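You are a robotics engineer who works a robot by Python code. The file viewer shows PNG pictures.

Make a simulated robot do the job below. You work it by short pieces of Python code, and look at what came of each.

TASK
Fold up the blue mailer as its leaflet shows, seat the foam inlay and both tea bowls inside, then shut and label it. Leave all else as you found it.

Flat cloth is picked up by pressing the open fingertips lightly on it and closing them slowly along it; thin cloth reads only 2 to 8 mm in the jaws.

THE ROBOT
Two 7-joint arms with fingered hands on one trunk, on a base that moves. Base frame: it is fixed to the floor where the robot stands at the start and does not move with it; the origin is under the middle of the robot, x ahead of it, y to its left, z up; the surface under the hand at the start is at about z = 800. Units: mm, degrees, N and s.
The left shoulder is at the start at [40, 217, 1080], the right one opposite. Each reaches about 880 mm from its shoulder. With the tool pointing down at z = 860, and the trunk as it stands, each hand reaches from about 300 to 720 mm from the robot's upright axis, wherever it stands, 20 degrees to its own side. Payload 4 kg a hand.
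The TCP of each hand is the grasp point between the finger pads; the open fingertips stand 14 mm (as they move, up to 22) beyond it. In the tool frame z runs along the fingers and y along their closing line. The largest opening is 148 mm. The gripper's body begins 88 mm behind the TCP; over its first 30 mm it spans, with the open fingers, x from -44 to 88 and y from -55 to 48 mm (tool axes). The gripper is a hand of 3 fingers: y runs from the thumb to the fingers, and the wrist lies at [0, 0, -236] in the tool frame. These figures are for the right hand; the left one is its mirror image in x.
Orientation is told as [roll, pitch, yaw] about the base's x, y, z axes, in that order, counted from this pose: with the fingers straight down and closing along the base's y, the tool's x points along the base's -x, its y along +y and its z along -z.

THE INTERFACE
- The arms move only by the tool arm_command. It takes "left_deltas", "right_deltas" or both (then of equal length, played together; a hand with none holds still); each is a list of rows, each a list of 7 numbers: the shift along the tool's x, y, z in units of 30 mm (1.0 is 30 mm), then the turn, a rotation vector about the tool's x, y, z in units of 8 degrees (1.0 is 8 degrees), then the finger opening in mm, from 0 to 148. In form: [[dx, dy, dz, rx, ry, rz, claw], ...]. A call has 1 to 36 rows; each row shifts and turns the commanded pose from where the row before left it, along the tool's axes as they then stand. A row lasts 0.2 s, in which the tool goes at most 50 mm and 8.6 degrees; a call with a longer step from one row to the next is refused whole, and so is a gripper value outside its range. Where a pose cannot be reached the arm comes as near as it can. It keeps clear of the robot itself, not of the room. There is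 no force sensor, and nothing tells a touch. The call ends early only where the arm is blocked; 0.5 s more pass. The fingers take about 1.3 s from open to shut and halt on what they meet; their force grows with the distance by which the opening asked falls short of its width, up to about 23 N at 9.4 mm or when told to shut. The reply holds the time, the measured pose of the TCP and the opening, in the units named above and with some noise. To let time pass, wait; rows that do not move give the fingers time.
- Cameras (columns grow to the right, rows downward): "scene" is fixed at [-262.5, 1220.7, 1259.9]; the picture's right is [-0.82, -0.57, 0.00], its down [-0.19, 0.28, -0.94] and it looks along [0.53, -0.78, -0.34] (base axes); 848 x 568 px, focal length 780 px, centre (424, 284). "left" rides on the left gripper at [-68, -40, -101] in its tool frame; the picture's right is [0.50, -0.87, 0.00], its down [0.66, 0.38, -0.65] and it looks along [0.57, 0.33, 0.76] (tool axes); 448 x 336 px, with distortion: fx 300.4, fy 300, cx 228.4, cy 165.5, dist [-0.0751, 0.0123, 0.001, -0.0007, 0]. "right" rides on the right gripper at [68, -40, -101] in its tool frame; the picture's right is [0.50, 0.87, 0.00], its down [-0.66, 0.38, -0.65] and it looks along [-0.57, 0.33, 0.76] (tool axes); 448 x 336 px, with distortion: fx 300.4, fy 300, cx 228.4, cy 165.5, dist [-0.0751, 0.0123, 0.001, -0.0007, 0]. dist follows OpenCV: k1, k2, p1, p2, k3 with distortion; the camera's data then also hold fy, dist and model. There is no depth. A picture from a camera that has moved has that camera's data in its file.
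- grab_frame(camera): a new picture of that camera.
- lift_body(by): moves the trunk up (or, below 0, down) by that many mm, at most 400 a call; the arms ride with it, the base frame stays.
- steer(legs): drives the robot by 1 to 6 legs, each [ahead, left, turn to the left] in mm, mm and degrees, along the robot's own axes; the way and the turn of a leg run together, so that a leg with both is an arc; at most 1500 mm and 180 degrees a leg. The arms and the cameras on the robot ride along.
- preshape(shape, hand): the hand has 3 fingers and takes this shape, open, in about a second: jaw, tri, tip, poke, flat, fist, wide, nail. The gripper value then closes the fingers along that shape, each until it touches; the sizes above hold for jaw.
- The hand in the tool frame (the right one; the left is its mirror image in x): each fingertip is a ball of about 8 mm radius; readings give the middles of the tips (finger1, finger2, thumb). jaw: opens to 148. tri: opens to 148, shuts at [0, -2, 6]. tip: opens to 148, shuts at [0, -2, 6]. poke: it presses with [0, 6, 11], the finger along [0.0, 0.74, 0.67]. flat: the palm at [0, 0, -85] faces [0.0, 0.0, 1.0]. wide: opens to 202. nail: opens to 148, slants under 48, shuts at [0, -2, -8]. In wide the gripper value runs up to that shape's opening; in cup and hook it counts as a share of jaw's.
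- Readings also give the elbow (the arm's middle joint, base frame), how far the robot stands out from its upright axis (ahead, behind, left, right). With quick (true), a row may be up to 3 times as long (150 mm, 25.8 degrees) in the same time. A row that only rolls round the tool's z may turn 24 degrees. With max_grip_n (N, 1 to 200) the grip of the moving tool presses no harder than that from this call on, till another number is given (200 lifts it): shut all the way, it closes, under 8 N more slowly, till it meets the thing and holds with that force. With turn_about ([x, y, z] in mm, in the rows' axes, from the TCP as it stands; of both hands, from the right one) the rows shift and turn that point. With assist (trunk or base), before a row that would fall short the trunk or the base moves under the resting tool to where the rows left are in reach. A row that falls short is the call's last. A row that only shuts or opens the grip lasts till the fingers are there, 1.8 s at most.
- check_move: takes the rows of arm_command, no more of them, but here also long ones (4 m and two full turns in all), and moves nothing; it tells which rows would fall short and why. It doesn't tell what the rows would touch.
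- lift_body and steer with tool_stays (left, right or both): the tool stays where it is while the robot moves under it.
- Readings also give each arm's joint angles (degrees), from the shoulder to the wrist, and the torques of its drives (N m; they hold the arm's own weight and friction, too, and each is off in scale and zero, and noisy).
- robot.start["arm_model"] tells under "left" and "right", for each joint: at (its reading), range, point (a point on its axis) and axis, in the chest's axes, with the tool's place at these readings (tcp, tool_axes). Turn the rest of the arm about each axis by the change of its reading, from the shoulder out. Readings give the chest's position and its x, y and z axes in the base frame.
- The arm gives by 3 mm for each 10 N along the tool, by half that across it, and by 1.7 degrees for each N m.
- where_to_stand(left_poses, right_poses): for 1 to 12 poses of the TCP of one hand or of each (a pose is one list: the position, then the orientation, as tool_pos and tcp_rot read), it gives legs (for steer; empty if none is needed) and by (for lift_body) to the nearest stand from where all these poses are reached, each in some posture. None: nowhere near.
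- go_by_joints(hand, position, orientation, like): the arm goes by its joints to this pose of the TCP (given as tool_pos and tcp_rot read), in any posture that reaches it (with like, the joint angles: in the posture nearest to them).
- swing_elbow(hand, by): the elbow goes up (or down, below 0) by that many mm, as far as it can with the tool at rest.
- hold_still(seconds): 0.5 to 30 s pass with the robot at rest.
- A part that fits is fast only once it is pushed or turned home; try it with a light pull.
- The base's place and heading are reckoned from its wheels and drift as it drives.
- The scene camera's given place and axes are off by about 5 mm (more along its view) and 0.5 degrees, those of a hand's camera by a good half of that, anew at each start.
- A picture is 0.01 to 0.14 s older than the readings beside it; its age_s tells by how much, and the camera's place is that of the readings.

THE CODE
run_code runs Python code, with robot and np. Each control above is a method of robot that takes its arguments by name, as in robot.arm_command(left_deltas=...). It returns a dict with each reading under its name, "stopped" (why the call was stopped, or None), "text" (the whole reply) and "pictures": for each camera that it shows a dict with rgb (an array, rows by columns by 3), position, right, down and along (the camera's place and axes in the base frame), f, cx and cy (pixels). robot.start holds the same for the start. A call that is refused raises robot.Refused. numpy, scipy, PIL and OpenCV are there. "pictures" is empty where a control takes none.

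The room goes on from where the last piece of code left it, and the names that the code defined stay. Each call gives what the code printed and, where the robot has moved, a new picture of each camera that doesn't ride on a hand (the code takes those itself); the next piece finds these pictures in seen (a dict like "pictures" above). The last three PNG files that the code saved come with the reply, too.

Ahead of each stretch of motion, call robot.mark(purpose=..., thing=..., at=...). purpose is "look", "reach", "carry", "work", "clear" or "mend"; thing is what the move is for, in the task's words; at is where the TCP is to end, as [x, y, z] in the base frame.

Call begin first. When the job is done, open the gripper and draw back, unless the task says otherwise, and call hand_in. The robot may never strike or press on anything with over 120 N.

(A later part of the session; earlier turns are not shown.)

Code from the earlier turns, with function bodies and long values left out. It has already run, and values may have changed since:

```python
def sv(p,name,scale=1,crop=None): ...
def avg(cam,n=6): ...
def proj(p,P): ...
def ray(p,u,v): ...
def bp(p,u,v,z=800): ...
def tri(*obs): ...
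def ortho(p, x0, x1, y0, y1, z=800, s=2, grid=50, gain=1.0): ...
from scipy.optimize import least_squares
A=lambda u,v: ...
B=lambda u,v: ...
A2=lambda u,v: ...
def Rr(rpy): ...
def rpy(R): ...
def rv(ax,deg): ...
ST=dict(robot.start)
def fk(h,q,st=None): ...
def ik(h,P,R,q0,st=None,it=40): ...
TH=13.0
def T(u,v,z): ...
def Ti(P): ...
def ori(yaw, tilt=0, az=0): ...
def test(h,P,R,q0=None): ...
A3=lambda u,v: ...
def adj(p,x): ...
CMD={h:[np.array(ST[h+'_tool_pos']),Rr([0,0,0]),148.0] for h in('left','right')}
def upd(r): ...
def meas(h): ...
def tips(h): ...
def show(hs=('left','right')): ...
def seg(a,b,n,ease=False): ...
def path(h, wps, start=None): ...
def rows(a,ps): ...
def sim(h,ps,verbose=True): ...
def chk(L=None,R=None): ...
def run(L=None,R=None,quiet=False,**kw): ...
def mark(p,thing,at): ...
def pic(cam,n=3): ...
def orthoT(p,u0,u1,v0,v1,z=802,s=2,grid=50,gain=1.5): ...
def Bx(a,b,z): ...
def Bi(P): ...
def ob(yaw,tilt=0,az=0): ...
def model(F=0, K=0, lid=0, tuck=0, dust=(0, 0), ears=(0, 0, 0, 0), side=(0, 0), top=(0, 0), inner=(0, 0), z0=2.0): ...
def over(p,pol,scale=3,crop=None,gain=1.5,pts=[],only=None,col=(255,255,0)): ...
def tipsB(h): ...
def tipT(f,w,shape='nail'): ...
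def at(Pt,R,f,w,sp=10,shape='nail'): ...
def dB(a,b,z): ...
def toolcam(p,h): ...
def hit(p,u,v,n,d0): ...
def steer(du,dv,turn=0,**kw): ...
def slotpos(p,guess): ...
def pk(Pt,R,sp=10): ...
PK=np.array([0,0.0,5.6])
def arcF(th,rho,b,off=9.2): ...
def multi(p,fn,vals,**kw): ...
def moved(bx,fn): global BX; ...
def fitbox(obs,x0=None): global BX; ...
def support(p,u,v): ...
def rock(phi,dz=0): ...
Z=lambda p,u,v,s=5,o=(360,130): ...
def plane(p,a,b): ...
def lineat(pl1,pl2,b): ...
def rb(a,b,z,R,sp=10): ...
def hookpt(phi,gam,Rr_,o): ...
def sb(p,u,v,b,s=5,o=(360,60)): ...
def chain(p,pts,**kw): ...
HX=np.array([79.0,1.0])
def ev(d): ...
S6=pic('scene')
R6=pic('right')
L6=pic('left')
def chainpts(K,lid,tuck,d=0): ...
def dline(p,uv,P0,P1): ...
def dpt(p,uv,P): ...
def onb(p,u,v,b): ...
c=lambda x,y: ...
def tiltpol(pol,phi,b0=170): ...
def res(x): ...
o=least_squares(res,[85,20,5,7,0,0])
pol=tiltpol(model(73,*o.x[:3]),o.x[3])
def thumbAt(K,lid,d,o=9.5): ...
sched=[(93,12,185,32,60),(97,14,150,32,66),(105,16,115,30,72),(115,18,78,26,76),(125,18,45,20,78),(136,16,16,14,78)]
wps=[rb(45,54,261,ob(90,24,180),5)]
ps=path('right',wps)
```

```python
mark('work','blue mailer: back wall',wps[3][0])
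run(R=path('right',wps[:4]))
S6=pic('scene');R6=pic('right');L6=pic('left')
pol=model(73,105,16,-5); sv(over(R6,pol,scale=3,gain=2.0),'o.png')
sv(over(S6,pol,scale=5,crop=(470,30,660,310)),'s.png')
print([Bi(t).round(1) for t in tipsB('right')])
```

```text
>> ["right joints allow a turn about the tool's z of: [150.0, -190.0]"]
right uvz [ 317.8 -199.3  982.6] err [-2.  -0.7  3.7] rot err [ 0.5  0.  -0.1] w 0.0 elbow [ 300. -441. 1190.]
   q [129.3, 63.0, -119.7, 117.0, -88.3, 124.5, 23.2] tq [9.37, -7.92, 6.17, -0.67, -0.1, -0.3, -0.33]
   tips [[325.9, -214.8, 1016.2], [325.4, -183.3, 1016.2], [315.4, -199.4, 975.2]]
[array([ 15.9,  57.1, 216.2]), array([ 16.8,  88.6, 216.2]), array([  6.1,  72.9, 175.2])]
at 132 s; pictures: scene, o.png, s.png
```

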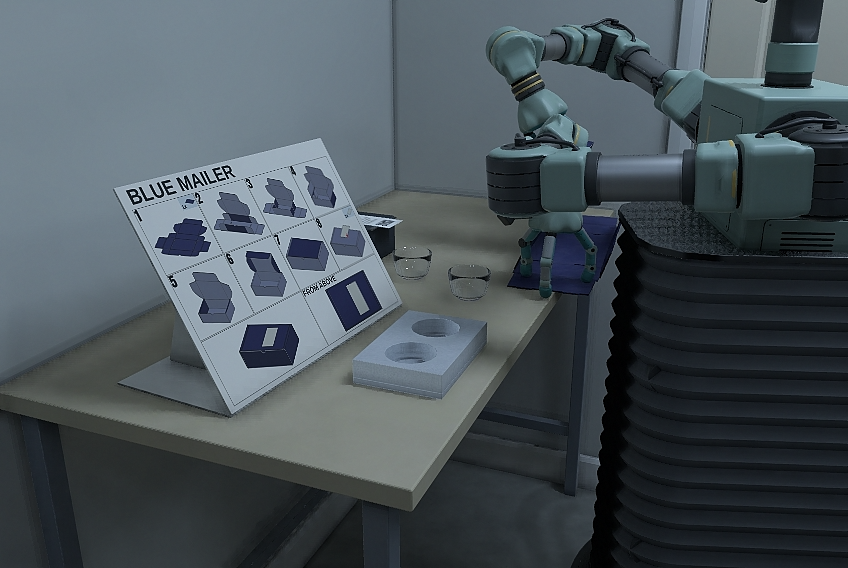

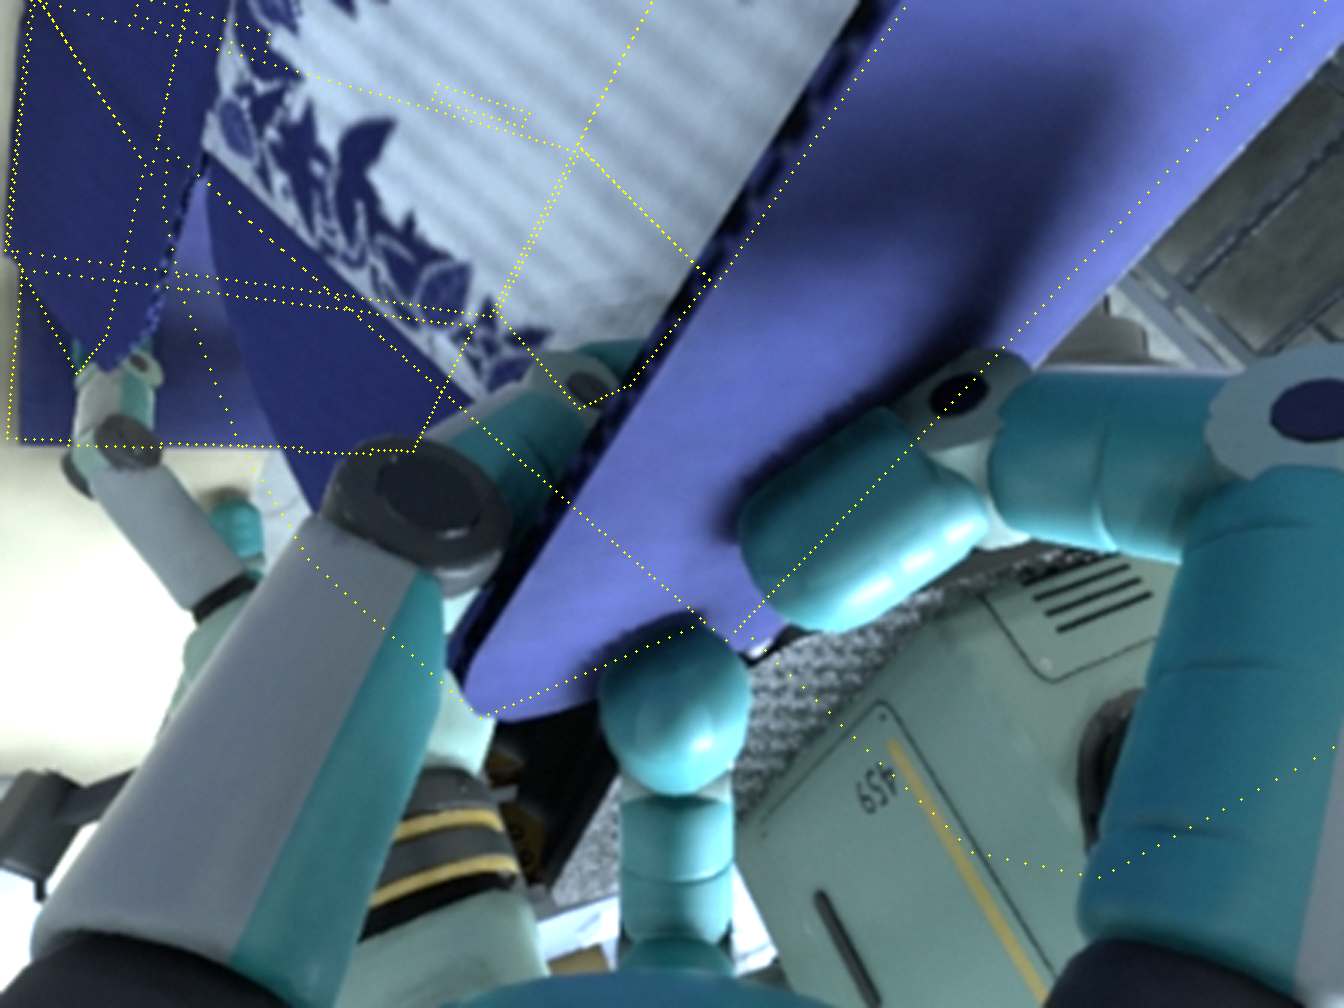

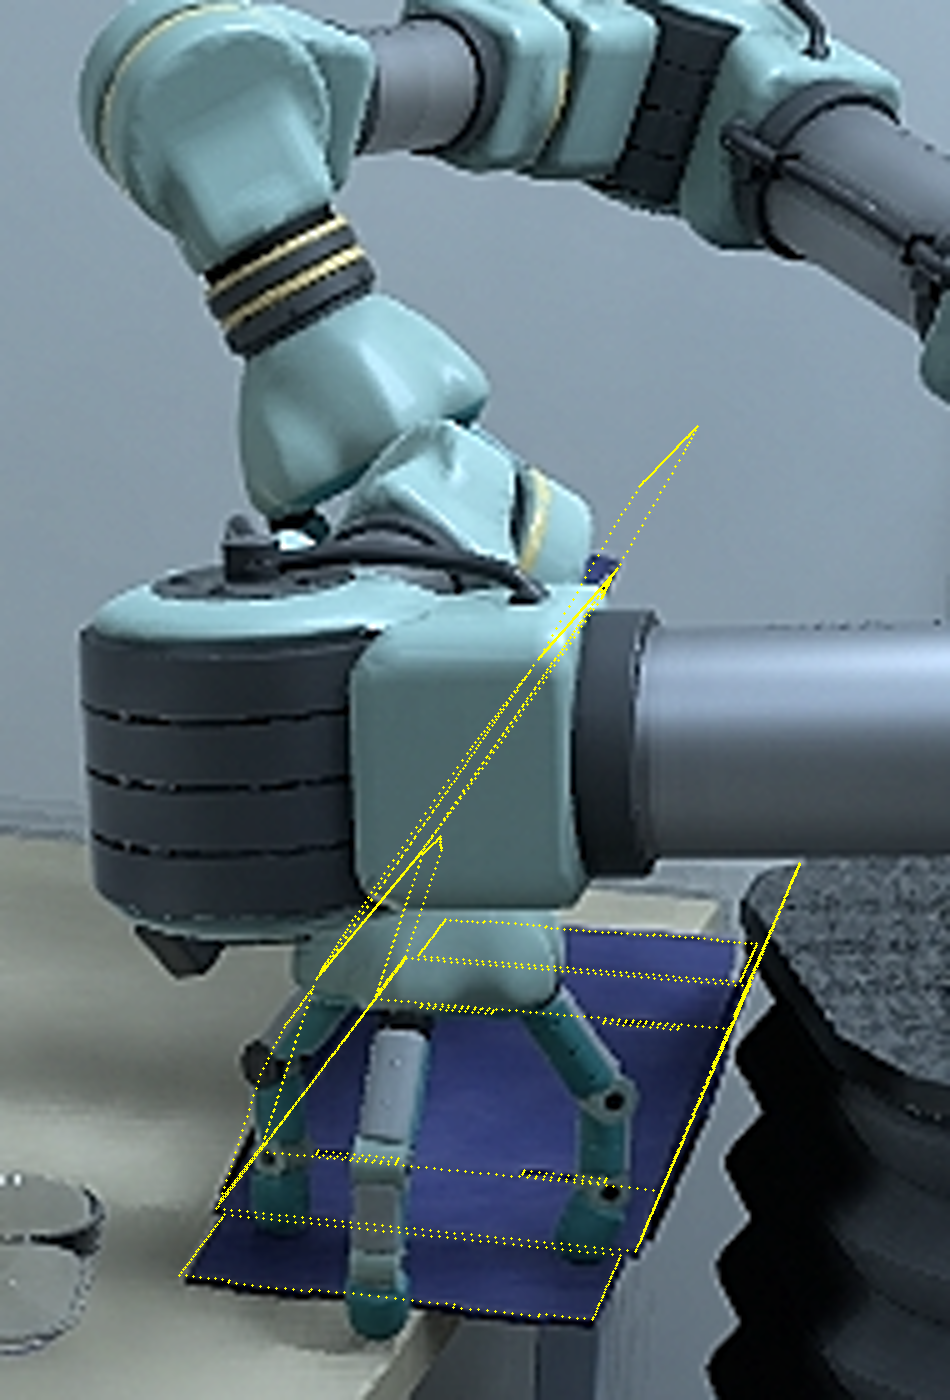

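```python
def fitchain(p,corner,Bl,Cl,side,x0,ear=None):
    def res(x):
        H,A,B,C=chainpts(*x[:3]); r=[]
        f=lambda Q,b:Bx(Q[0]+x[3],b,Q[1])
        if corner is not None: r+=dpt(p,np.array(corner)/3,f(A,105.5+x[4]))
        for uv in Bl: r.append(dline(p,np.array(uv)/3,f(B,0),f(B,50)))
        for uv in Cl: r.append(dline(p,np.array(uv)/3,f(C,0),f(C,50)))
        for uv in side: r.append(dline(p,np.array(uv)/3,f(A,105.5+x[4]),f(B,105.5+x[4])))
        r+=[x[3]*0.5,x[4]*.3,(x[2]-x0[2])*0.001]
        return r
    o=least_squares(res,list(x0)+[0,0]); print(o.x.round(1),np.round(o.fun,1)); print([q.round(1) for q in chainpts(*o.x[:3])]); return o.x[:3]
x=fitchain(R6,(207,150),[(1344,30),(1040,350)],[(880,0),(465,660)],[(480,400)],(110,10,-110))
pol=model(73,*x); sv(over(R6,pol,scale=3,gain=2.0),'o.png')
```

```text
[ 110.4    7.5 -110.4   -3.6    1. ] [ 0.5 -0.4 -1.3 -1.4  0.7 -0.7 -0.5 -1.8  0.3 -0. ]
[array([76.5,  1.2]), array([51.4, 68.7]), array([-17. , 197.7]), array([ 50.4, 206.6])]
at 132 s; pictures: o.png
```

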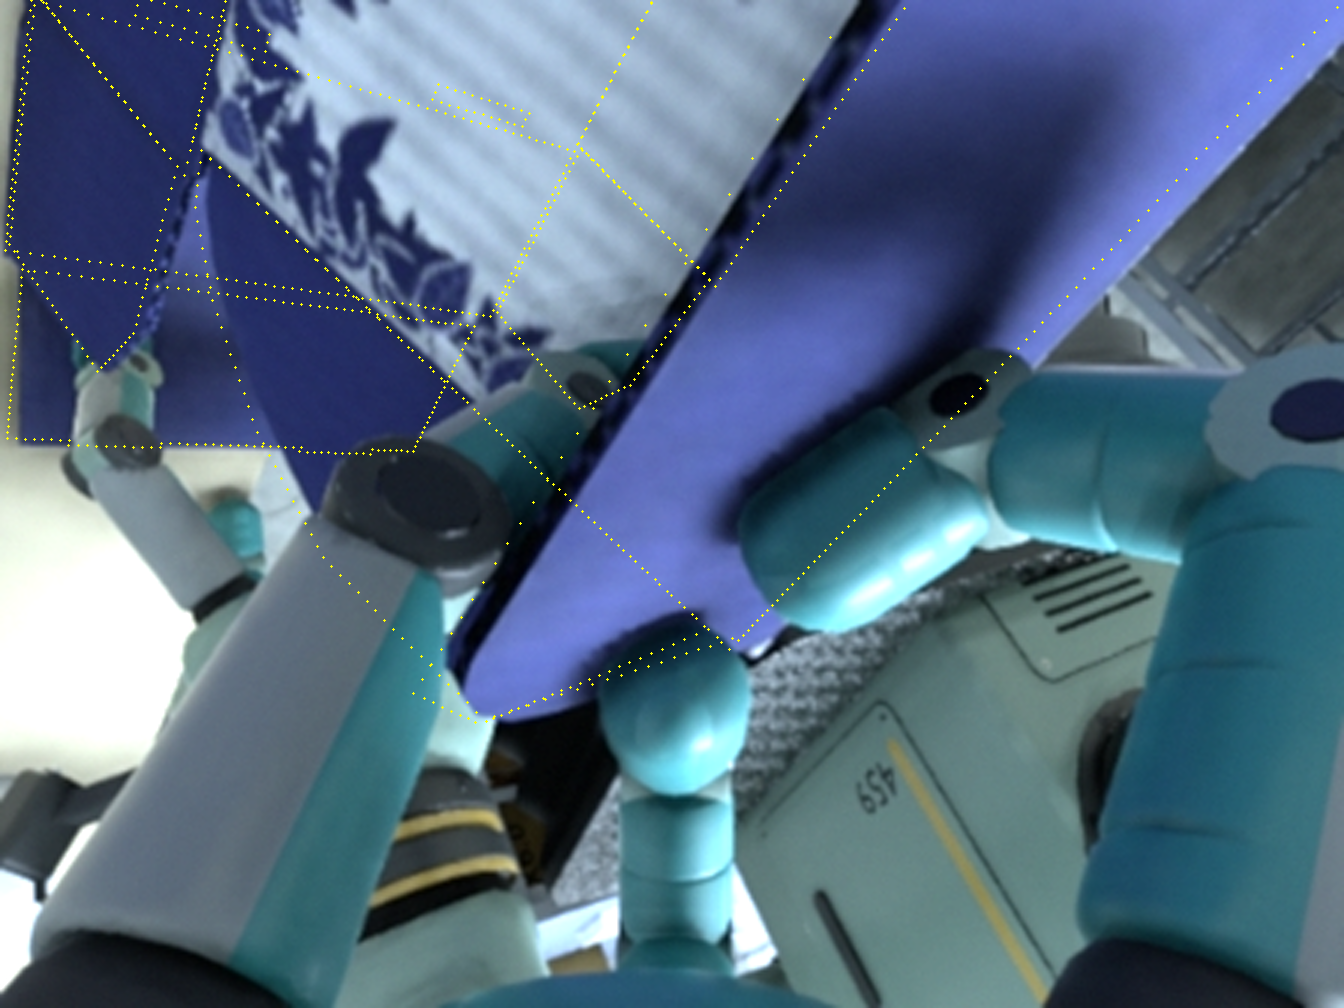

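```python
Hc=Bx(HX[0]-1.5,0,1); axb=Bx(0,-1,0)-Bx(0,0,0)
C0=[CMD['right'][0].copy(),CMD['right'][1].copy()]
def swing(d,sl=0):
    Rm=rv(axb,d); up=Bx(*np.array([ev(118)[0],0,ev(118)[1]]))-Bx(0,0,0)
    return (Rm@(C0[0]+sl*up-Hc)+Hc,Rm@C0[1],0.0,12)
for d in (10,20,28): print(Bi(swing(d)[0]).round(1))
ps=path('right',[swing(d) for d in (7,14,21,28)]); chk(R=ps)
```

```text
[-19.3  73.5 164.5]
[-46.2  73.5 145.2]
[-65.1  73.5 126.6]
right 8 rows; ik err 39.5 elbow v -476.0 -447.0 z 1171.0 end [ 245. -468. 1230.] q [ 155.   64. -146.  143.  -87.   91.   50.]
   right hand would fall short: row 6, 7, 8 (row 6: joint 4 at its end (1 is at the shoulder); short by 6.0 mm and 2.0 degrees; the last pose is in reach with the trunk moved by -100.0 mm; with assist the robot looks for a place from which the rows are in reach)
at 132 s; pictures: scene
```

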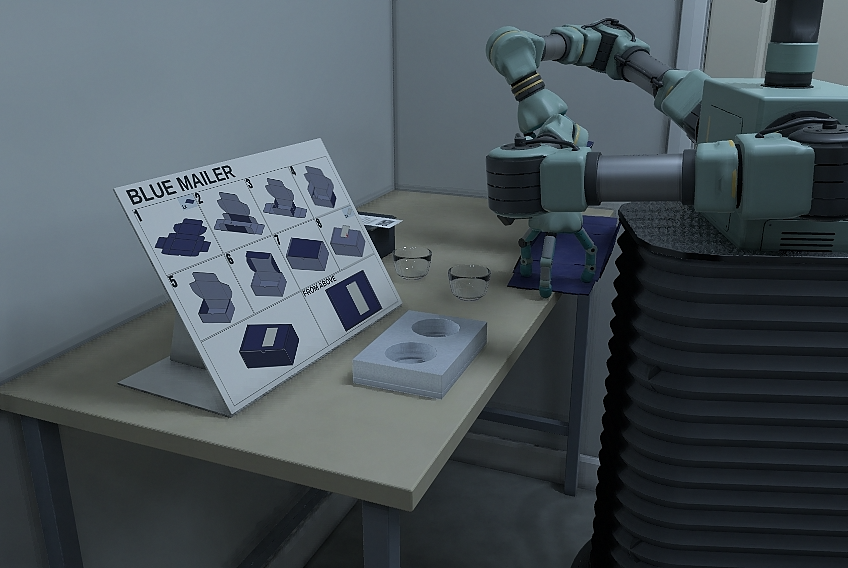

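```python
t0=C0[0]+C0[1]@PK
def swing(d,tilt,sl=0):
    Rm=rv(axb,d); up=Bx(ev(118)[0],0,ev(118)[1])-Bx(0,0,0)
    return pk(Rm@(t0+sl*up-Hc)+Hc,ob(90,tilt,180),12)
wp=[swing(7,26,1),swing(14,23,3),swing(21,20,5),swing(27,18,6)]
ps=path('right',wp); chk(R=ps)
if robot.check_move(right_deltas=rows(CMD['right'],ps))['text'].startswith('every'):
    mark('work','blue mailer: back wall',wp[-1][0]); run(R=ps)
    S6=pic('scene');R6=pic('right');L6=pic('left')
    pol=model(73,137,10,-110); sv(over(R6,pol,scale=3,gain=2.0),'o.png')
    sv(over(S6,pol,scale=5,crop=(470,30,660,310)),'s.png'); sv(over(L6,pol,scale=2,gain=1.2),'l.png')
```

```text
right 8 rows; ik err 0.3 elbow v -475.0 -445.0 z 1160.0 end [ 274. -475. 1160.] q [ 128.   71. -115.  143.  -91.  108.   50.]
   every row is in reach
>> ["right joints allow a turn about the tool's z of: [120.0, -220.0]"]
right uvz [ 240.9 -205.   934.6] err [-2.2 -3.1  2.3] rot err [ 0.5 -0.1  0.2] w 0.0 elbow [ 270. -478. 1158.]
   q [130.2, 71.9, -115.7, 143.6, -89.9, 109.0, 48.7] tq [6.7, -7.39, 5.33, -0.89, 0.01, -0.16, -0.34]
   tips [[242.0, -222.1, 968.1], [240.1, -188.6, 969.0], [237.5, -205.1, 929.8]]
at 135 s; pictures: scene, o.png, s.png, l.png
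```

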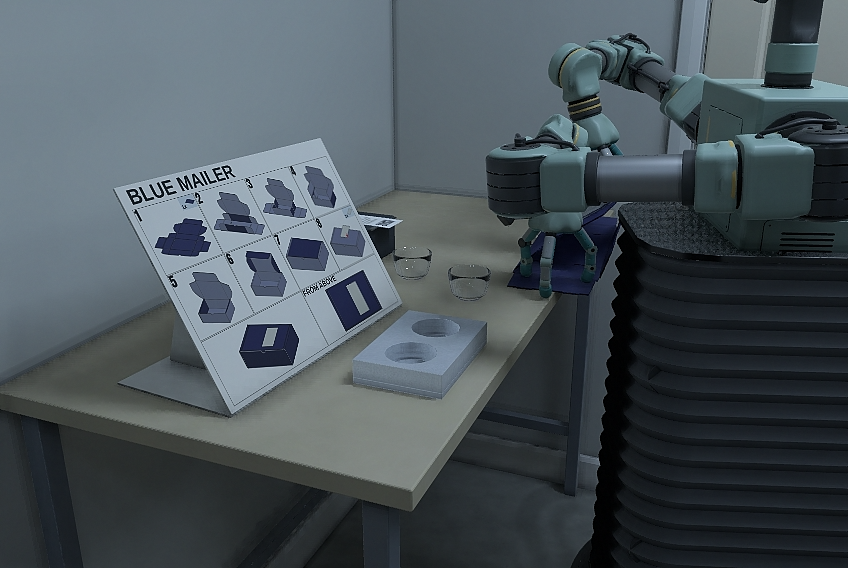

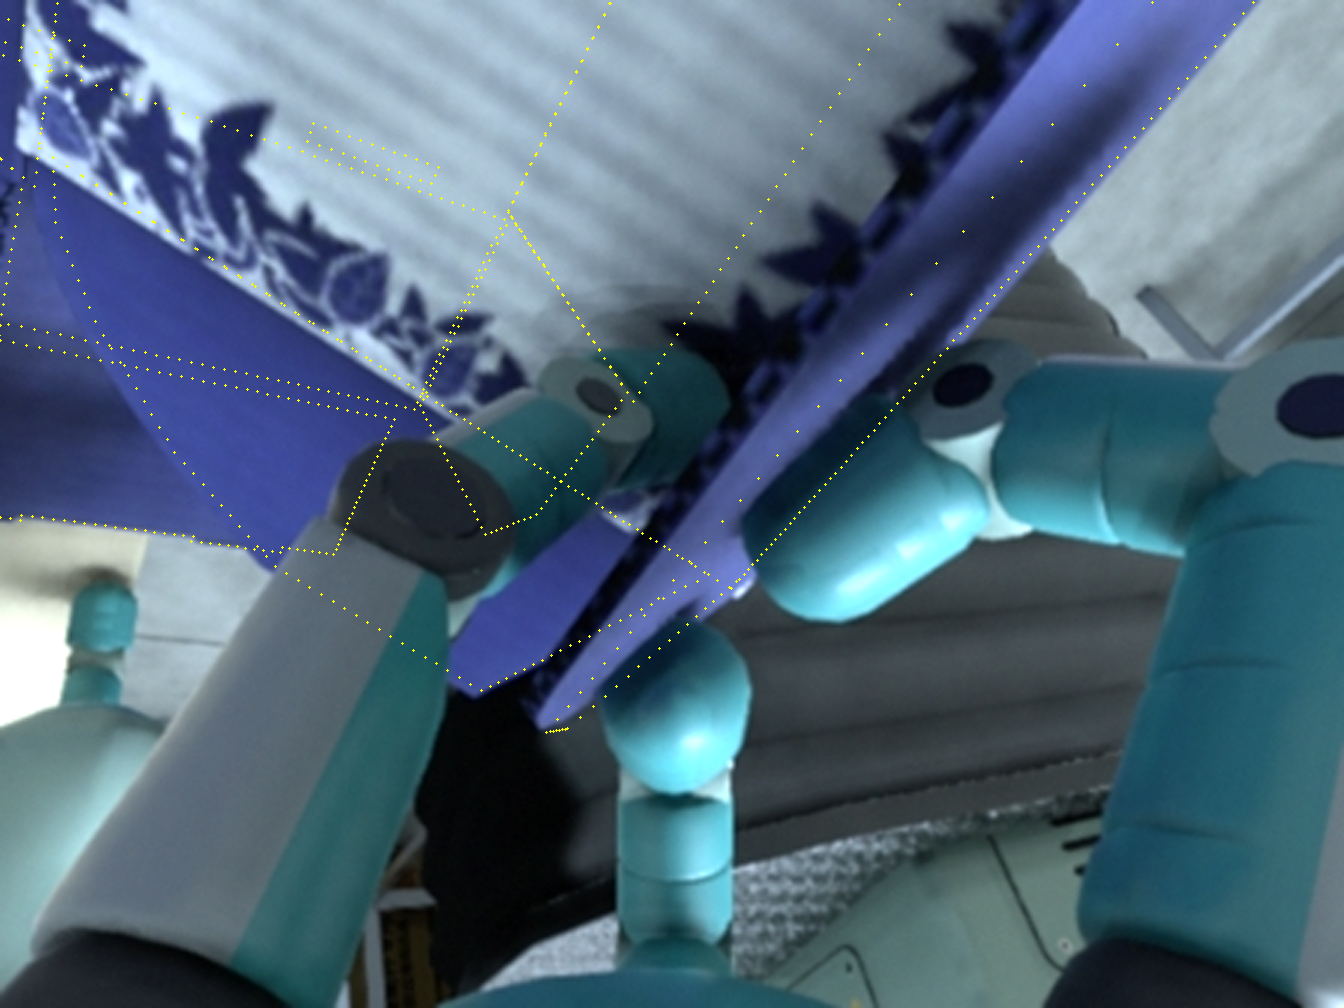

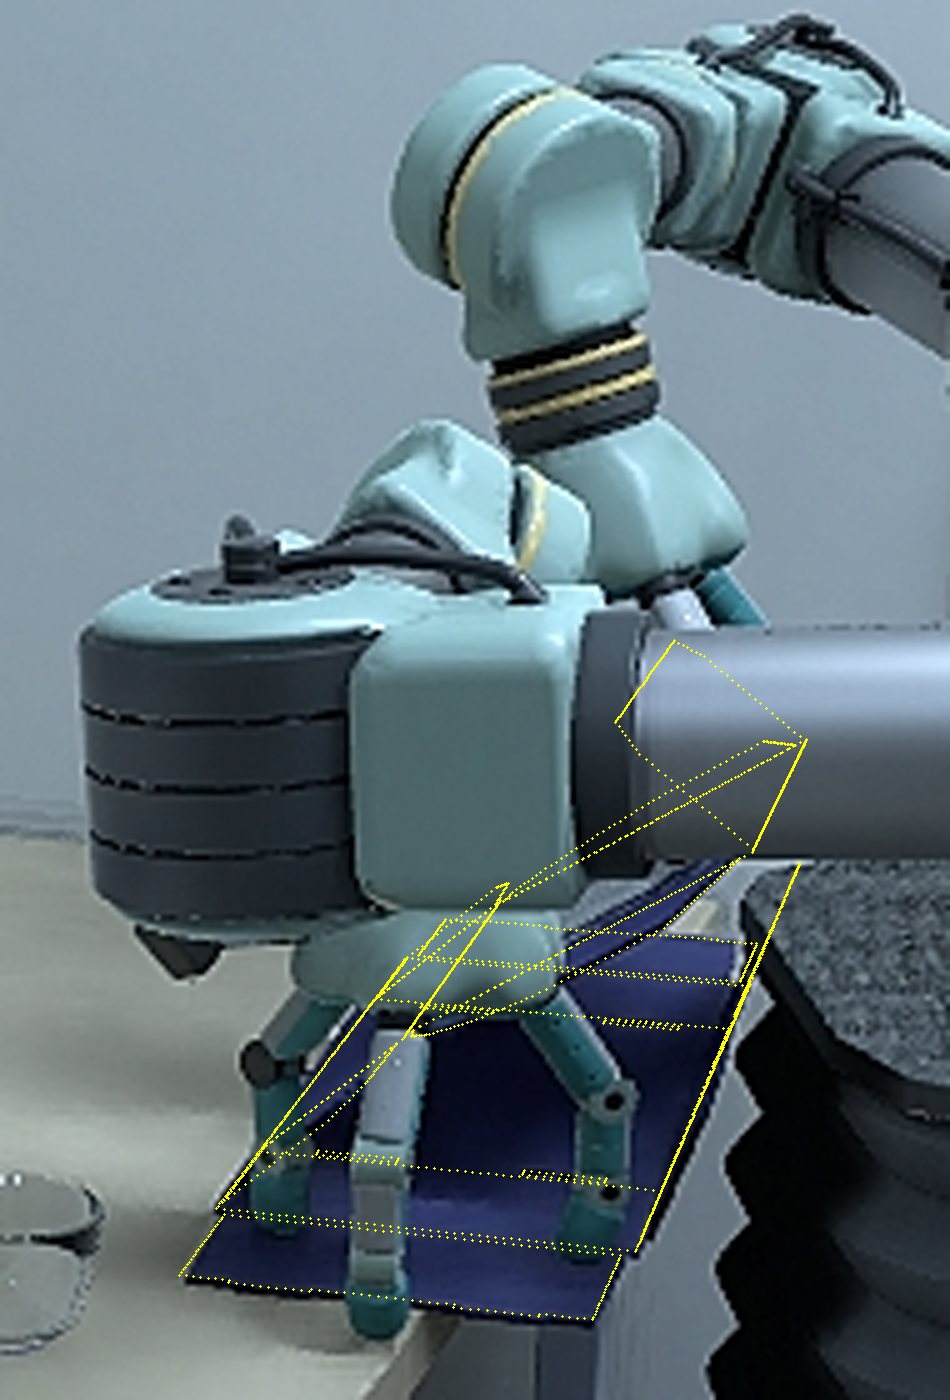

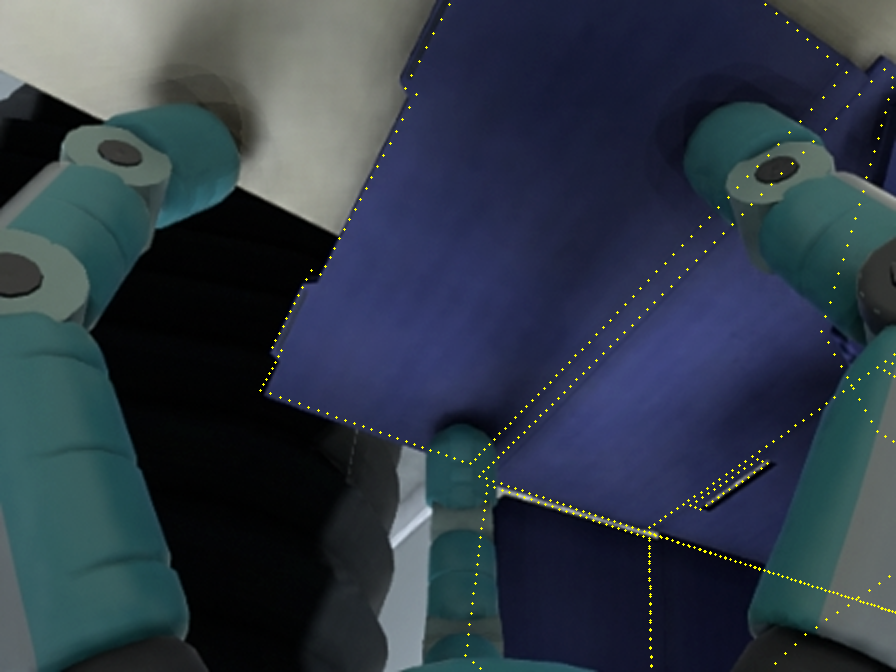

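```python
x=fitchain(R6,(20,148),[(1258,0),(1040,245)],[(1060,0),(535,710)],[(440,420)],(137,10,-110))
print({k:v for k,v in ST.items() if k.startswith(('chest','robot','trunk','stands'))})
```

```text
[ 1.342e+02  1.210e+01 -1.120e+02  1.000e-01 -1.000e-01] [-0.  -0.  -0.   0.1  0.9 -0.9 -0.   0.1 -0.  -0. ]
[array([76.5,  1.2]), array([26.3, 52.8]), array([-95.1, 133.9]), array([-38.9, 172.2])]
{'trunk travel left (down, up)': [-250.0, 255.0], 'robot x, y, heading': [-51.9, -10.0, 31.2], 'stands out': [462.0, 276.0, 279.0, 623.0], 'chest position': [-48.1, -9.2, 1077.0], 'chest axes': [[0.8558, 0.5174, -0.0013], [-0.5174, 0.8558, 0.0003], [0.0013, 0.0004, 1.0]]}
at 135 s; pictures: none, as the robot has not moved
```

```python
def onTuck(K,lid,tuck,s,o=10):
    A=HX+72*ev(K); B=A+146*ev(K+lid); return B+s*ev(K+lid+tuck)+o*ev(K+lid+tuck-90)
pts2=[(thumbAt(122,10,128),20,72),(thumbAt(108,8,134),22,68),(onTuck(95,6,-70,18),22,60),(onTuck(82,5,-58,42),22,50),(onTuck(70,4,-55,66),20,40),(onTuck(64,4,-55,100),16,25)]
print([p[0].round() for p in pts2])
wp=[rb(q[0],b,q[1],ob(90,t,180),18) for q,t,b in pts2]
ps=path('right',wp); chk(R=ps)
mark('clear','blue mailer: back wall',wp[-1][0]); run(R=ps)
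S6=pic('scene');R6=pic('right');L6=pic('left')
pol=model(73,68,5,-55); sv(over(R6,pol,scale=2,gain=2.0),'o.png')
sv(over(S6,pol,scale=4,crop=(410,30,660,310)),'s.png')
```

```text
[array([-38., 164.]), array([  7., 194.]), array([ 65., 217.]), array([138., 230.]), array([210., 221.]), array([265., 214.])]
right 25 rows; ik err 0.0 elbow v -472.0 -300.0 z 1166.0 end [ 371. -300. 1225.] q [ 122.   36. -136.   48. -100.  135.  -33.]
   every row is in reach
>> ["right joints allow a turn about the tool's z of: [220.0, -140.0]"]
right uvz [ 576.5 -237.  1019.6] err [ 0.4 -2.6  0.4] rot err [ 0.6  0.  -0.1] w 0.0 elbow [ 370. -313. 1223.]
   q [122.4, 39.1, -131.1, 50.7, -104.0, 135.3, -31.0] tq [17.48, -6.98, 5.55, -2.49, 0.18, 0.48, -0.37]
   tips [[576.8, -254.8, 1054.1], [575.6, -220.2, 1054.4], [575.1, -237.6, 1013.6]]
at 141 s; pictures: scene, o.png, s.png
```

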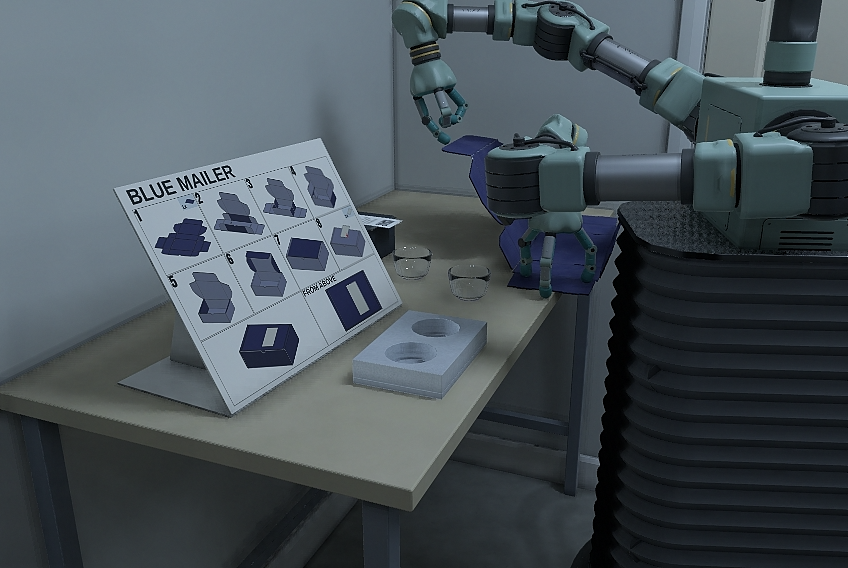

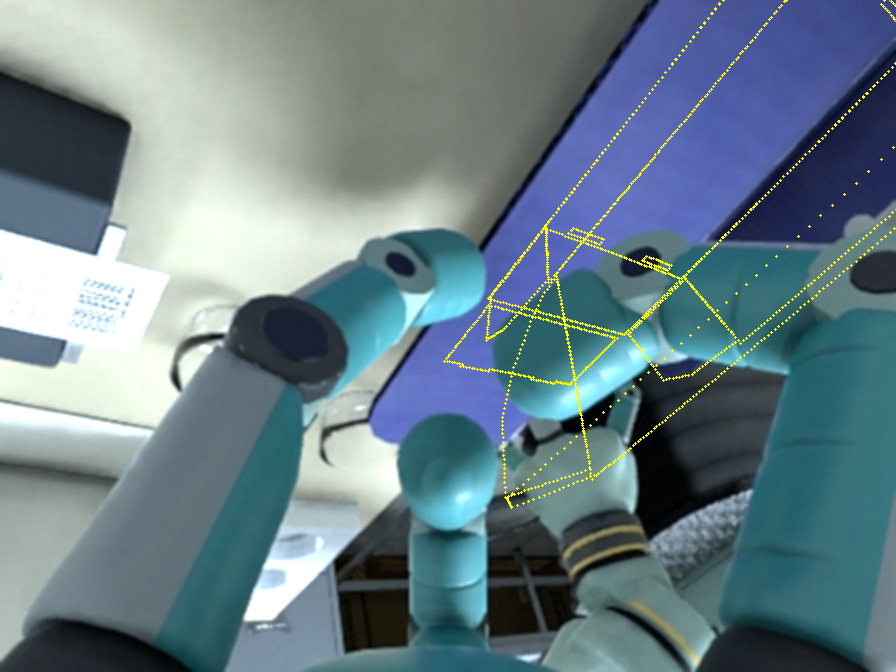

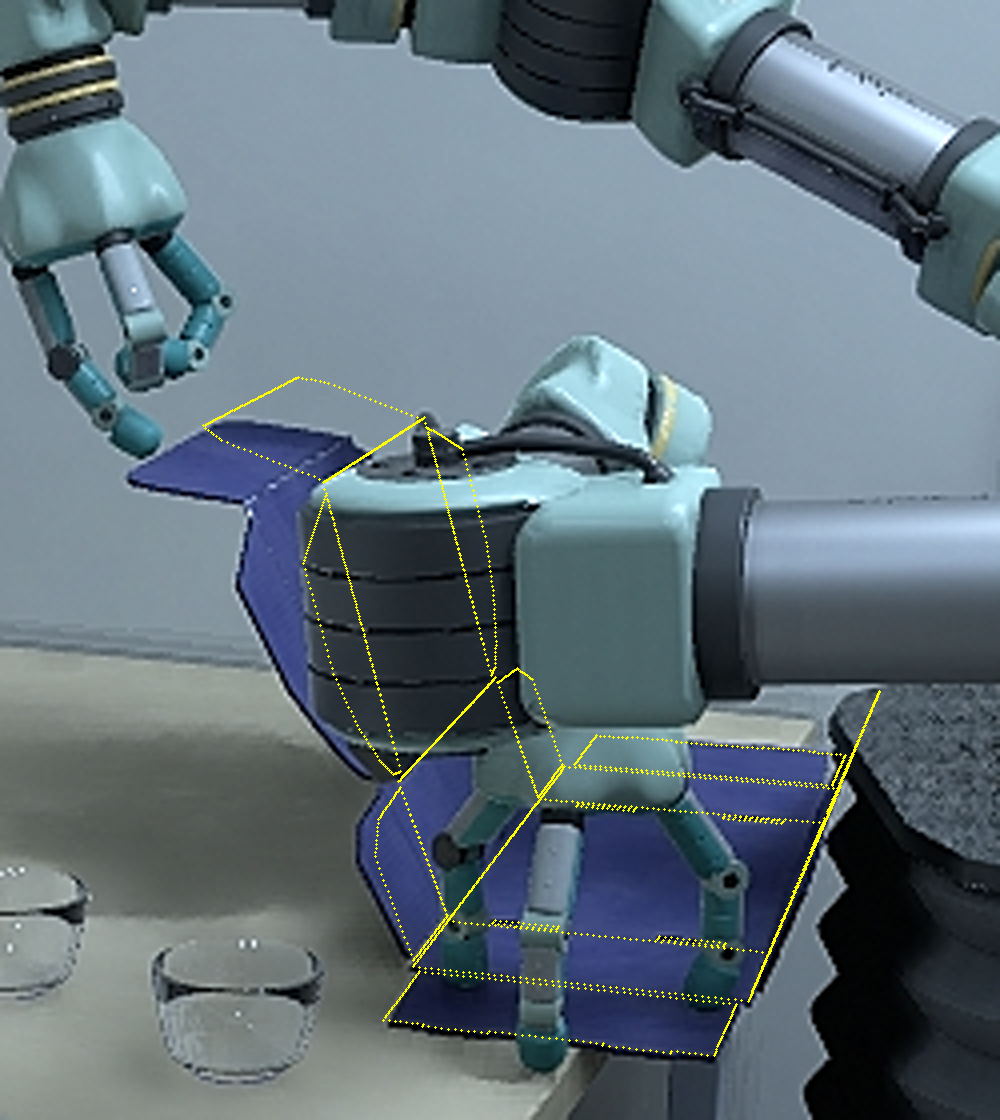

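```python
c=lambda x,y:(410+x/4,30+y/4)
for n,xy,b in [('B left',(249,505),103),('B right',(350,437),-103),('C left',(128,480),92),('dust',(238,585),168.5),('ear tip',(358,850),185.5),('ear root',(412,962),185.5)]:
    P=onb(S6,*c(*xy),b); print(n,P.round(1),np.degrees(np.arctan2(P[2]-1.2,P[0]-76.5)).round(1))
pol=model(73,58,3,-58); sv(over(R6,pol,scale=2,gain=2.0),'o.png')
sv(over(S6,pol,scale=4,crop=(410,30,660,310)),'s.png')
```

```text
B left [182.9 103.  195.6] 61.3
B right [ 185.7 -103.   196.8] 60.8
C left [247.1  92.  202.4] 49.7
dust [169.  168.5 170.7] 61.4
ear tip [104.9 185.5  54.7] 62.0
ear root [ 77.8 185.5   3.2] 57.0
at 141 s; pictures: o.png, s.png
```

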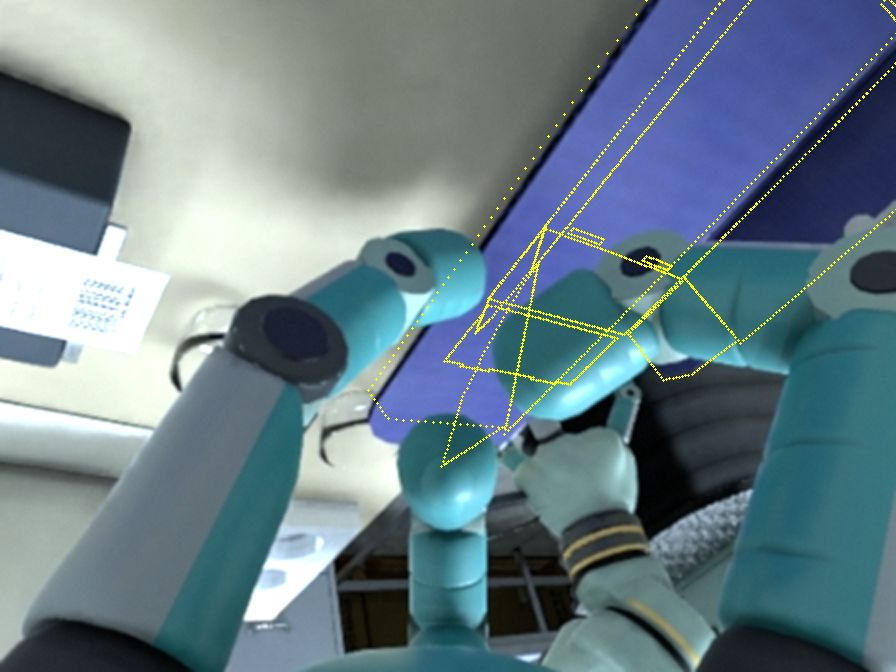

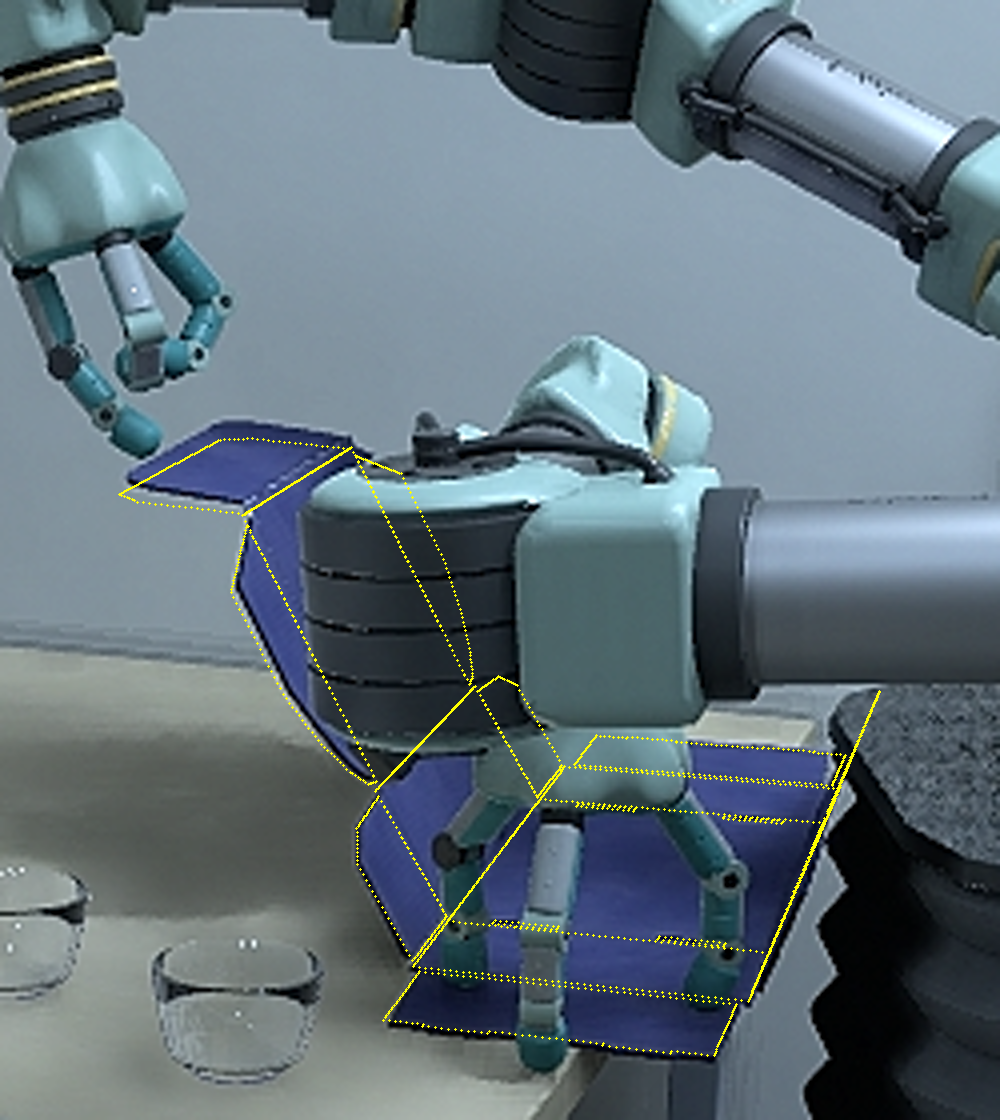

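```python
def stAt(u,v,head,z=1077):
    Rz=rv([0,0,1],head+TH); c=T(u,v,z)+Rz@np.array([3.7,-1.3,0])
    return {'chest position':c.tolist(),'chest axes':Rz.T.tolist()}
def sim2(h,ps,st,q=None):
    q=np.array(ST[h+'_joint angles'] if q is None else q); E=[];er=0;Q=[]
    for p in ps:
        q,e,el=ik(h,p[0],p[1],q,st); E.append(Ti(el)); er=max(er,e);Q.append(q)
    E=np.array(E);Q=np.array(Q)
    print(' ',h,'err',round(er,1),'elbow v',E[:,1].min().round(),E[:,1].max().round(),'u',E[:,0].min().round(),E[:,0].max().round(),'z',E[:,2].min().round(),'qmin',Q.min(0).round(),'qmax',Q.max(0).round()); return q
def fing(Pt,R,azB,w,sp=20):
    # pose so that the finger lying toward box azimuth azB (hand upright) has its tip at Pt; R decides which finger
    r=8+w/2; tp=[np.array([r*np.cos(np.radians(f)),r*np.sin(np.radians(f)),6.]) for f in (30,150,270)]
    d=Bx(*ev(azB),0)-Bx(0,0,0); k=int(np.argmax([(R@t)@d for t in tp])); return (Pt-R@tp[k],R,w,sp)
RR=ob(60); RL=ob(120)
wR=[(Bx(200,-240,240),RR,128,30),fing(Bx(122,-170,35),RR,90,128),fing(Bx(45,-150,35),RR,90,128),fing(Bx(61,-88,45),RR,90,128),fing(Bx(-30,-170,120),RR,90,128),fing(Bx(-112,-170,35),RR,90,128),fing(Bx(-50,-88,40),RR,90,128),(Bx(10,-45,130),RR,50,30),(Bx(10,-45,5),RR,50,30)]
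wL=[(Bx(-5,240,60),None,None,30),(Bx(15,110,5),RL,70,30),(Bx(15,110,100),RL,70,30),fing(Bx(122,170,35),RL,270,128),fing(Bx(61,88,45),RL,270,128),fing(Bx(-112,170,35),RL,270,128),fing(Bx(-50,88,40),RL,270,128),(Bx(-62,258,-8),ob(120,33,270),0,30),(Bx(0,130,150),RL,0,30),(Bx(0,90,80),RL,60,30),(Bx(0,113,30),RL,0,30)]
for u,v,hd in [(-52.8,2,18),(-70,2,8),(-90,2,4),(-90,-20,8),(-90,20,0)]:
    print(u,v,hd); st=stAt(u,v,hd); sim2('right',path('right',wR),st); sim2('left',path('left',wL),st)
```

```text
-52.8 2 18
  right err 0.1 elbow v -558.0 -329.0 u -45.0 360.0 z 960.0 qmin [ 112.   41. -146.   52. -163.  114.  -29.] qmax [ 164.  133.  -84.  138. -105.  162.   49.]
  left err 45.2 elbow v 156.0 381.0 u 208.0 284.0 z 926.0 qmin [  64.  -22.  -98.   71. -137.   81.   28.] qmax [117.  15. -81. 128. -89. 118. 110.]
-70 2 8
  right err 143.1 elbow v -572.0 -238.0 u -43.0 351.0 z 968.0 qmin [  89.   15. -146.    3. -161.   82.  -70.] qmax [ 162.  117. -115.  128.  -82.  157.   64.]
  left err 3.8 elbow v 102.0 359.0 u 203.0 305.0 z 866.0 qmin [  51.  -22.  -94.   77. -149.  104.   31.] qmax [  97.   20.  -66.  132. -117.  135.  102.]
-90 2 4
  right err 37.0 elbow v -580.0 -291.0 u -62.0 301.0 z 1057.0 qmin [  82.   20. -118.   11. -138.  106.  -45.] qmax [ 112.  103.  -80.  122. -110.  139.   50.]
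  left err 0.3 elbow v 91.0 361.0 u 200.0 300.0 z 870.0 qmin [  50.  -20.  -89.   75. -149.  102.   31.] qmax [  95.   24.  -63.  131. -127.  134.  101.]
-90 -20 8
  right err 142.3 elbow v -593.0 -262.0 u -41.0 333.0 z 973.0 qmin [  89.   16. -145.    3. -157.   80.  -69.] qmax [ 159.  114. -121.  127.  -83.  155.   67.]
  left err 0.3 elbow v 90.0 358.0 u 176.0 285.0 z 872.0 qmin [  51.  -20.  -89.   74. -147.  102.   27.] qmax [  95.   24.  -63.  129. -127.  133.   98.]
-90 20 0
  right err 175.1 elbow v -499.0 -282.0 u 126.0 294.0 z 1041.0 qmin [  85.   17. -136.    3. -163.   76.  -91.] qmax [ 129.   58.  -64.  117. -102.  163.   58.]
  left err 0.3 elbow v 92.0 363.0 u 221.0 315.0 z 870.0 qmin [  50.  -18.  -88.   74. -150.  103.   33.] qmax [  95.   25.  -63.  133. -128.  135.  104.]
at 141 s; pictures: none, as the robot has not moved
```

```python
wp=[(Bx(255,25,262),ob(85,10,180),0,30),(Bx(190,50,290),ob(80),0,35)]
mark('reach','blue mailer: hold the base',Bx(12,-45,5))
run(R=path('right',wp),quiet=True)
r=robot.preshape(shape='jaw',hand='right'); upd(r); CMD['right'][2]=148.
x0,y0,h0=ST['robot x, y, heading']; Lc=[c.copy() if hasattr(c,'copy') else c for c in CMD['left']]
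steer(-32,0,-13,tool_stays='left')
CMD['right']=[*meas('right'),148.]
show()
S6=pic('scene');R6=pic('right');L6=pic('left')
pol=model(73,61,0,-55); sv(over(R6,pol,scale=2,gain=1.5),'o.png'); sv(over(L6,pol,scale=2,gain=1.2),'l.png')
```

```text
>> ["right joints allow a turn about the tool's z of: [180.0, -180.0]"]
base [-80.9   6.2   0. ] 18.3 None
left uvz [297.3 -35.3 815. ] err [ 0.3 -2.4 11.7] rot err [-1.9  0.6 -0.6] w 103.5 elbow [ 305.  246. 1045.]
   q [84.8, 3.0, -89.4, 105.4, -130.5, 111.1, 33.0] tq [8.38, 1.09, -1.14, -0.16, -0.46, -0.22, 0.14]
   tips [[295.2, 24.1, 808.4], [246.4, -66.9, 810.2], [350.5, -63.0, 810.0]]
right uvz [ 405.5 -331.8 1089.3] err [0. 0. 0.] rot err [0. 0. 0.] w 147.0 elbow [ 171. -469. 1252.]
   q [139.1, 53.4, -119.1, 88.6, -108.7, 128.5, 10.4] tq [13.4, -9.67, 6.73, -0.94, 0.08, 0.34, -0.27]
   tips [[342.3, -384.7, 1082.7], [391.2, -250.7, 1084.1], [482.7, -360.0, 1083.1]]
at 146 s; pictures: scene, o.png, l.png
```

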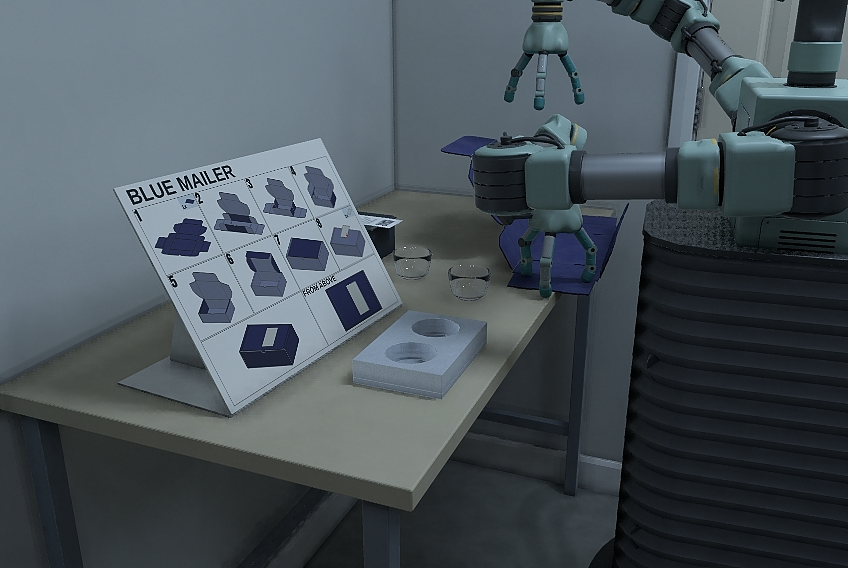

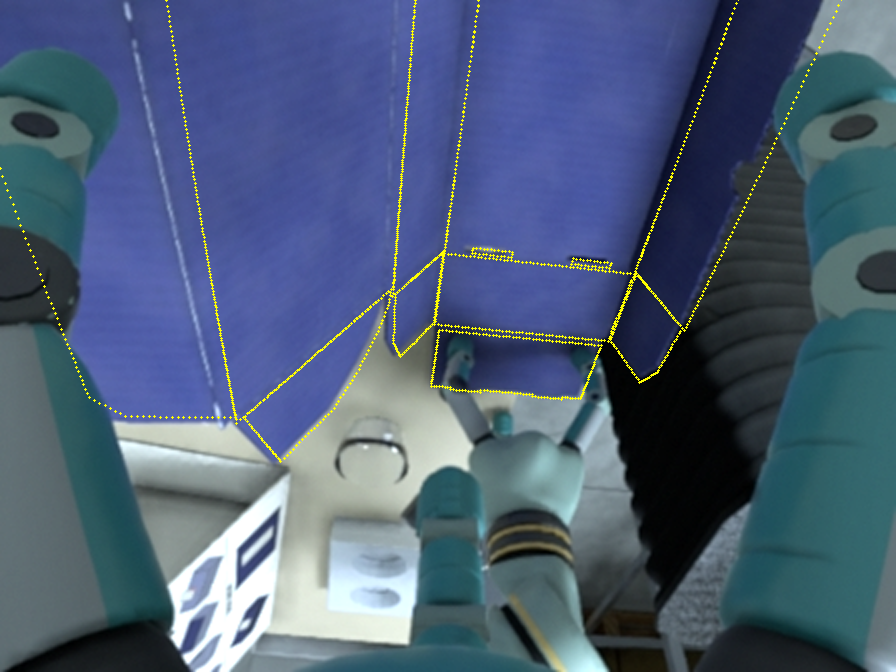

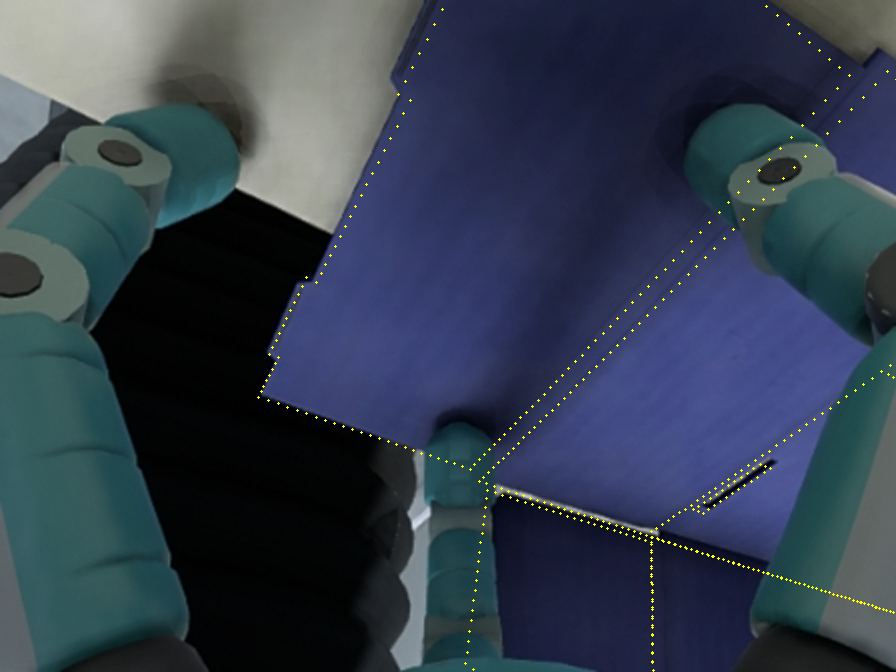

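```python
X,e=tri((R6,372/2,461/2),(S6,469,271)); print('bowl2 rim',Ti(X).round(1),Bi(X).round(1),e)
wR=[(Bx(25,-45,170),RR,100,35),(Bx(12,-45,35),RR,50,30),(Bx(12,-45,14),RR,50,10),(Bx(12,-45,3),RR,50,5)]
pR=path('right',wR)
hold=[CMD['left']]*(len(pR)-8)
wL=[(Bx(-5,240,45),ob(65),104,15),fing(Bx(60,190,135),ob(100),270,128,30),fing(Bx(122,186,120),RL,270,128,30)]
pL=hold+path('left',wL)
chk(pL,pR)
mark('reach','blue mailer: hold the base, back-left ear',wL[-1][0])
run(pL,pR)
S6=pic('scene');R6=pic('right');L6=pic('left')
sv(over(R6,pol,scale=2,gain=1.5),'o.png'); sv(over(L6,pol,scale=2,gain=1.2),'l.png'); sv(over(S6,pol,scale=4,crop=(410,30,660,310)),'s.png')
print([Bi(t).round(1) for t in tipsB('right')],[Bi(t).round(1) for t in tipsB('left')])
```

```text
bowl2 rim [418.9  63.8 844. ] [120.9 331.3  44. ] [0.11971195808667857, 0.11971195808680979]
left 18 rows; ik err 0.2 elbow v 237.0 252.0 z 1044.0 end [ 300.  237. 1114.] q [  94.    2.  -81.   76. -131.  124.   59.]
   every row is in reach
right 15 rows; ik err 0.1 elbow v -529.0 -484.0 z 1108.0 end [ 156. -527. 1108.] q [ 106.   70. -118.  123. -119.   90.   58.]
   every row is in reach
>> ["left joints allow a turn about the tool's z of: [240.0, -130.0]", "right joints allow a turn about the tool's z of: [120.0, -230.0]"]
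left uvz [426.8  -9.6 938.2] err [ 3.7 -0.1 12.2] rot err [-1.8  0.5 -0.4] w 128.0 elbow [ 301.  243. 1120.]
   q [95.5, 2.4, -80.0, 76.1, -129.1, 123.9, 58.4] tq [20.69, 0.88, 7.53, -0.02, 0.25, -0.12, -0.11]
   tips [[362.8, 24.1, 931.7], [429.2, -81.6, 934.7], [487.0, 29.3, 930.5]]
right uvz [ 329.4 -315.6  814.7] err [ 2.9  1.4 11.7] rot err [-0.1 -1.3 -0.4] w 47.5 elbow [ 153. -528. 1109.]
   q [107.1, 70.7, -116.6, 124.4, -120.4, 93.0, 58.2] tq [0.08, -4.12, -0.56, 2.02, 1.28, -0.1, -0.39]
   tips [[307.6, -328.0, 812.0], [328.2, -292.7, 811.6], [354.1, -328.1, 811.5]]
[array([ -7.3, -55.3,  12. ]), array([ 14.8, -20.8,  11.6]), array([ 39.2, -57.4,  11.5])] [array([ 63.2, 294.1, 131.7]), array([124.9, 185.7, 134.7]), array([187.5, 293.9, 130.5])]
at 151 s; pictures: scene, o.png, l.png, s.png
```

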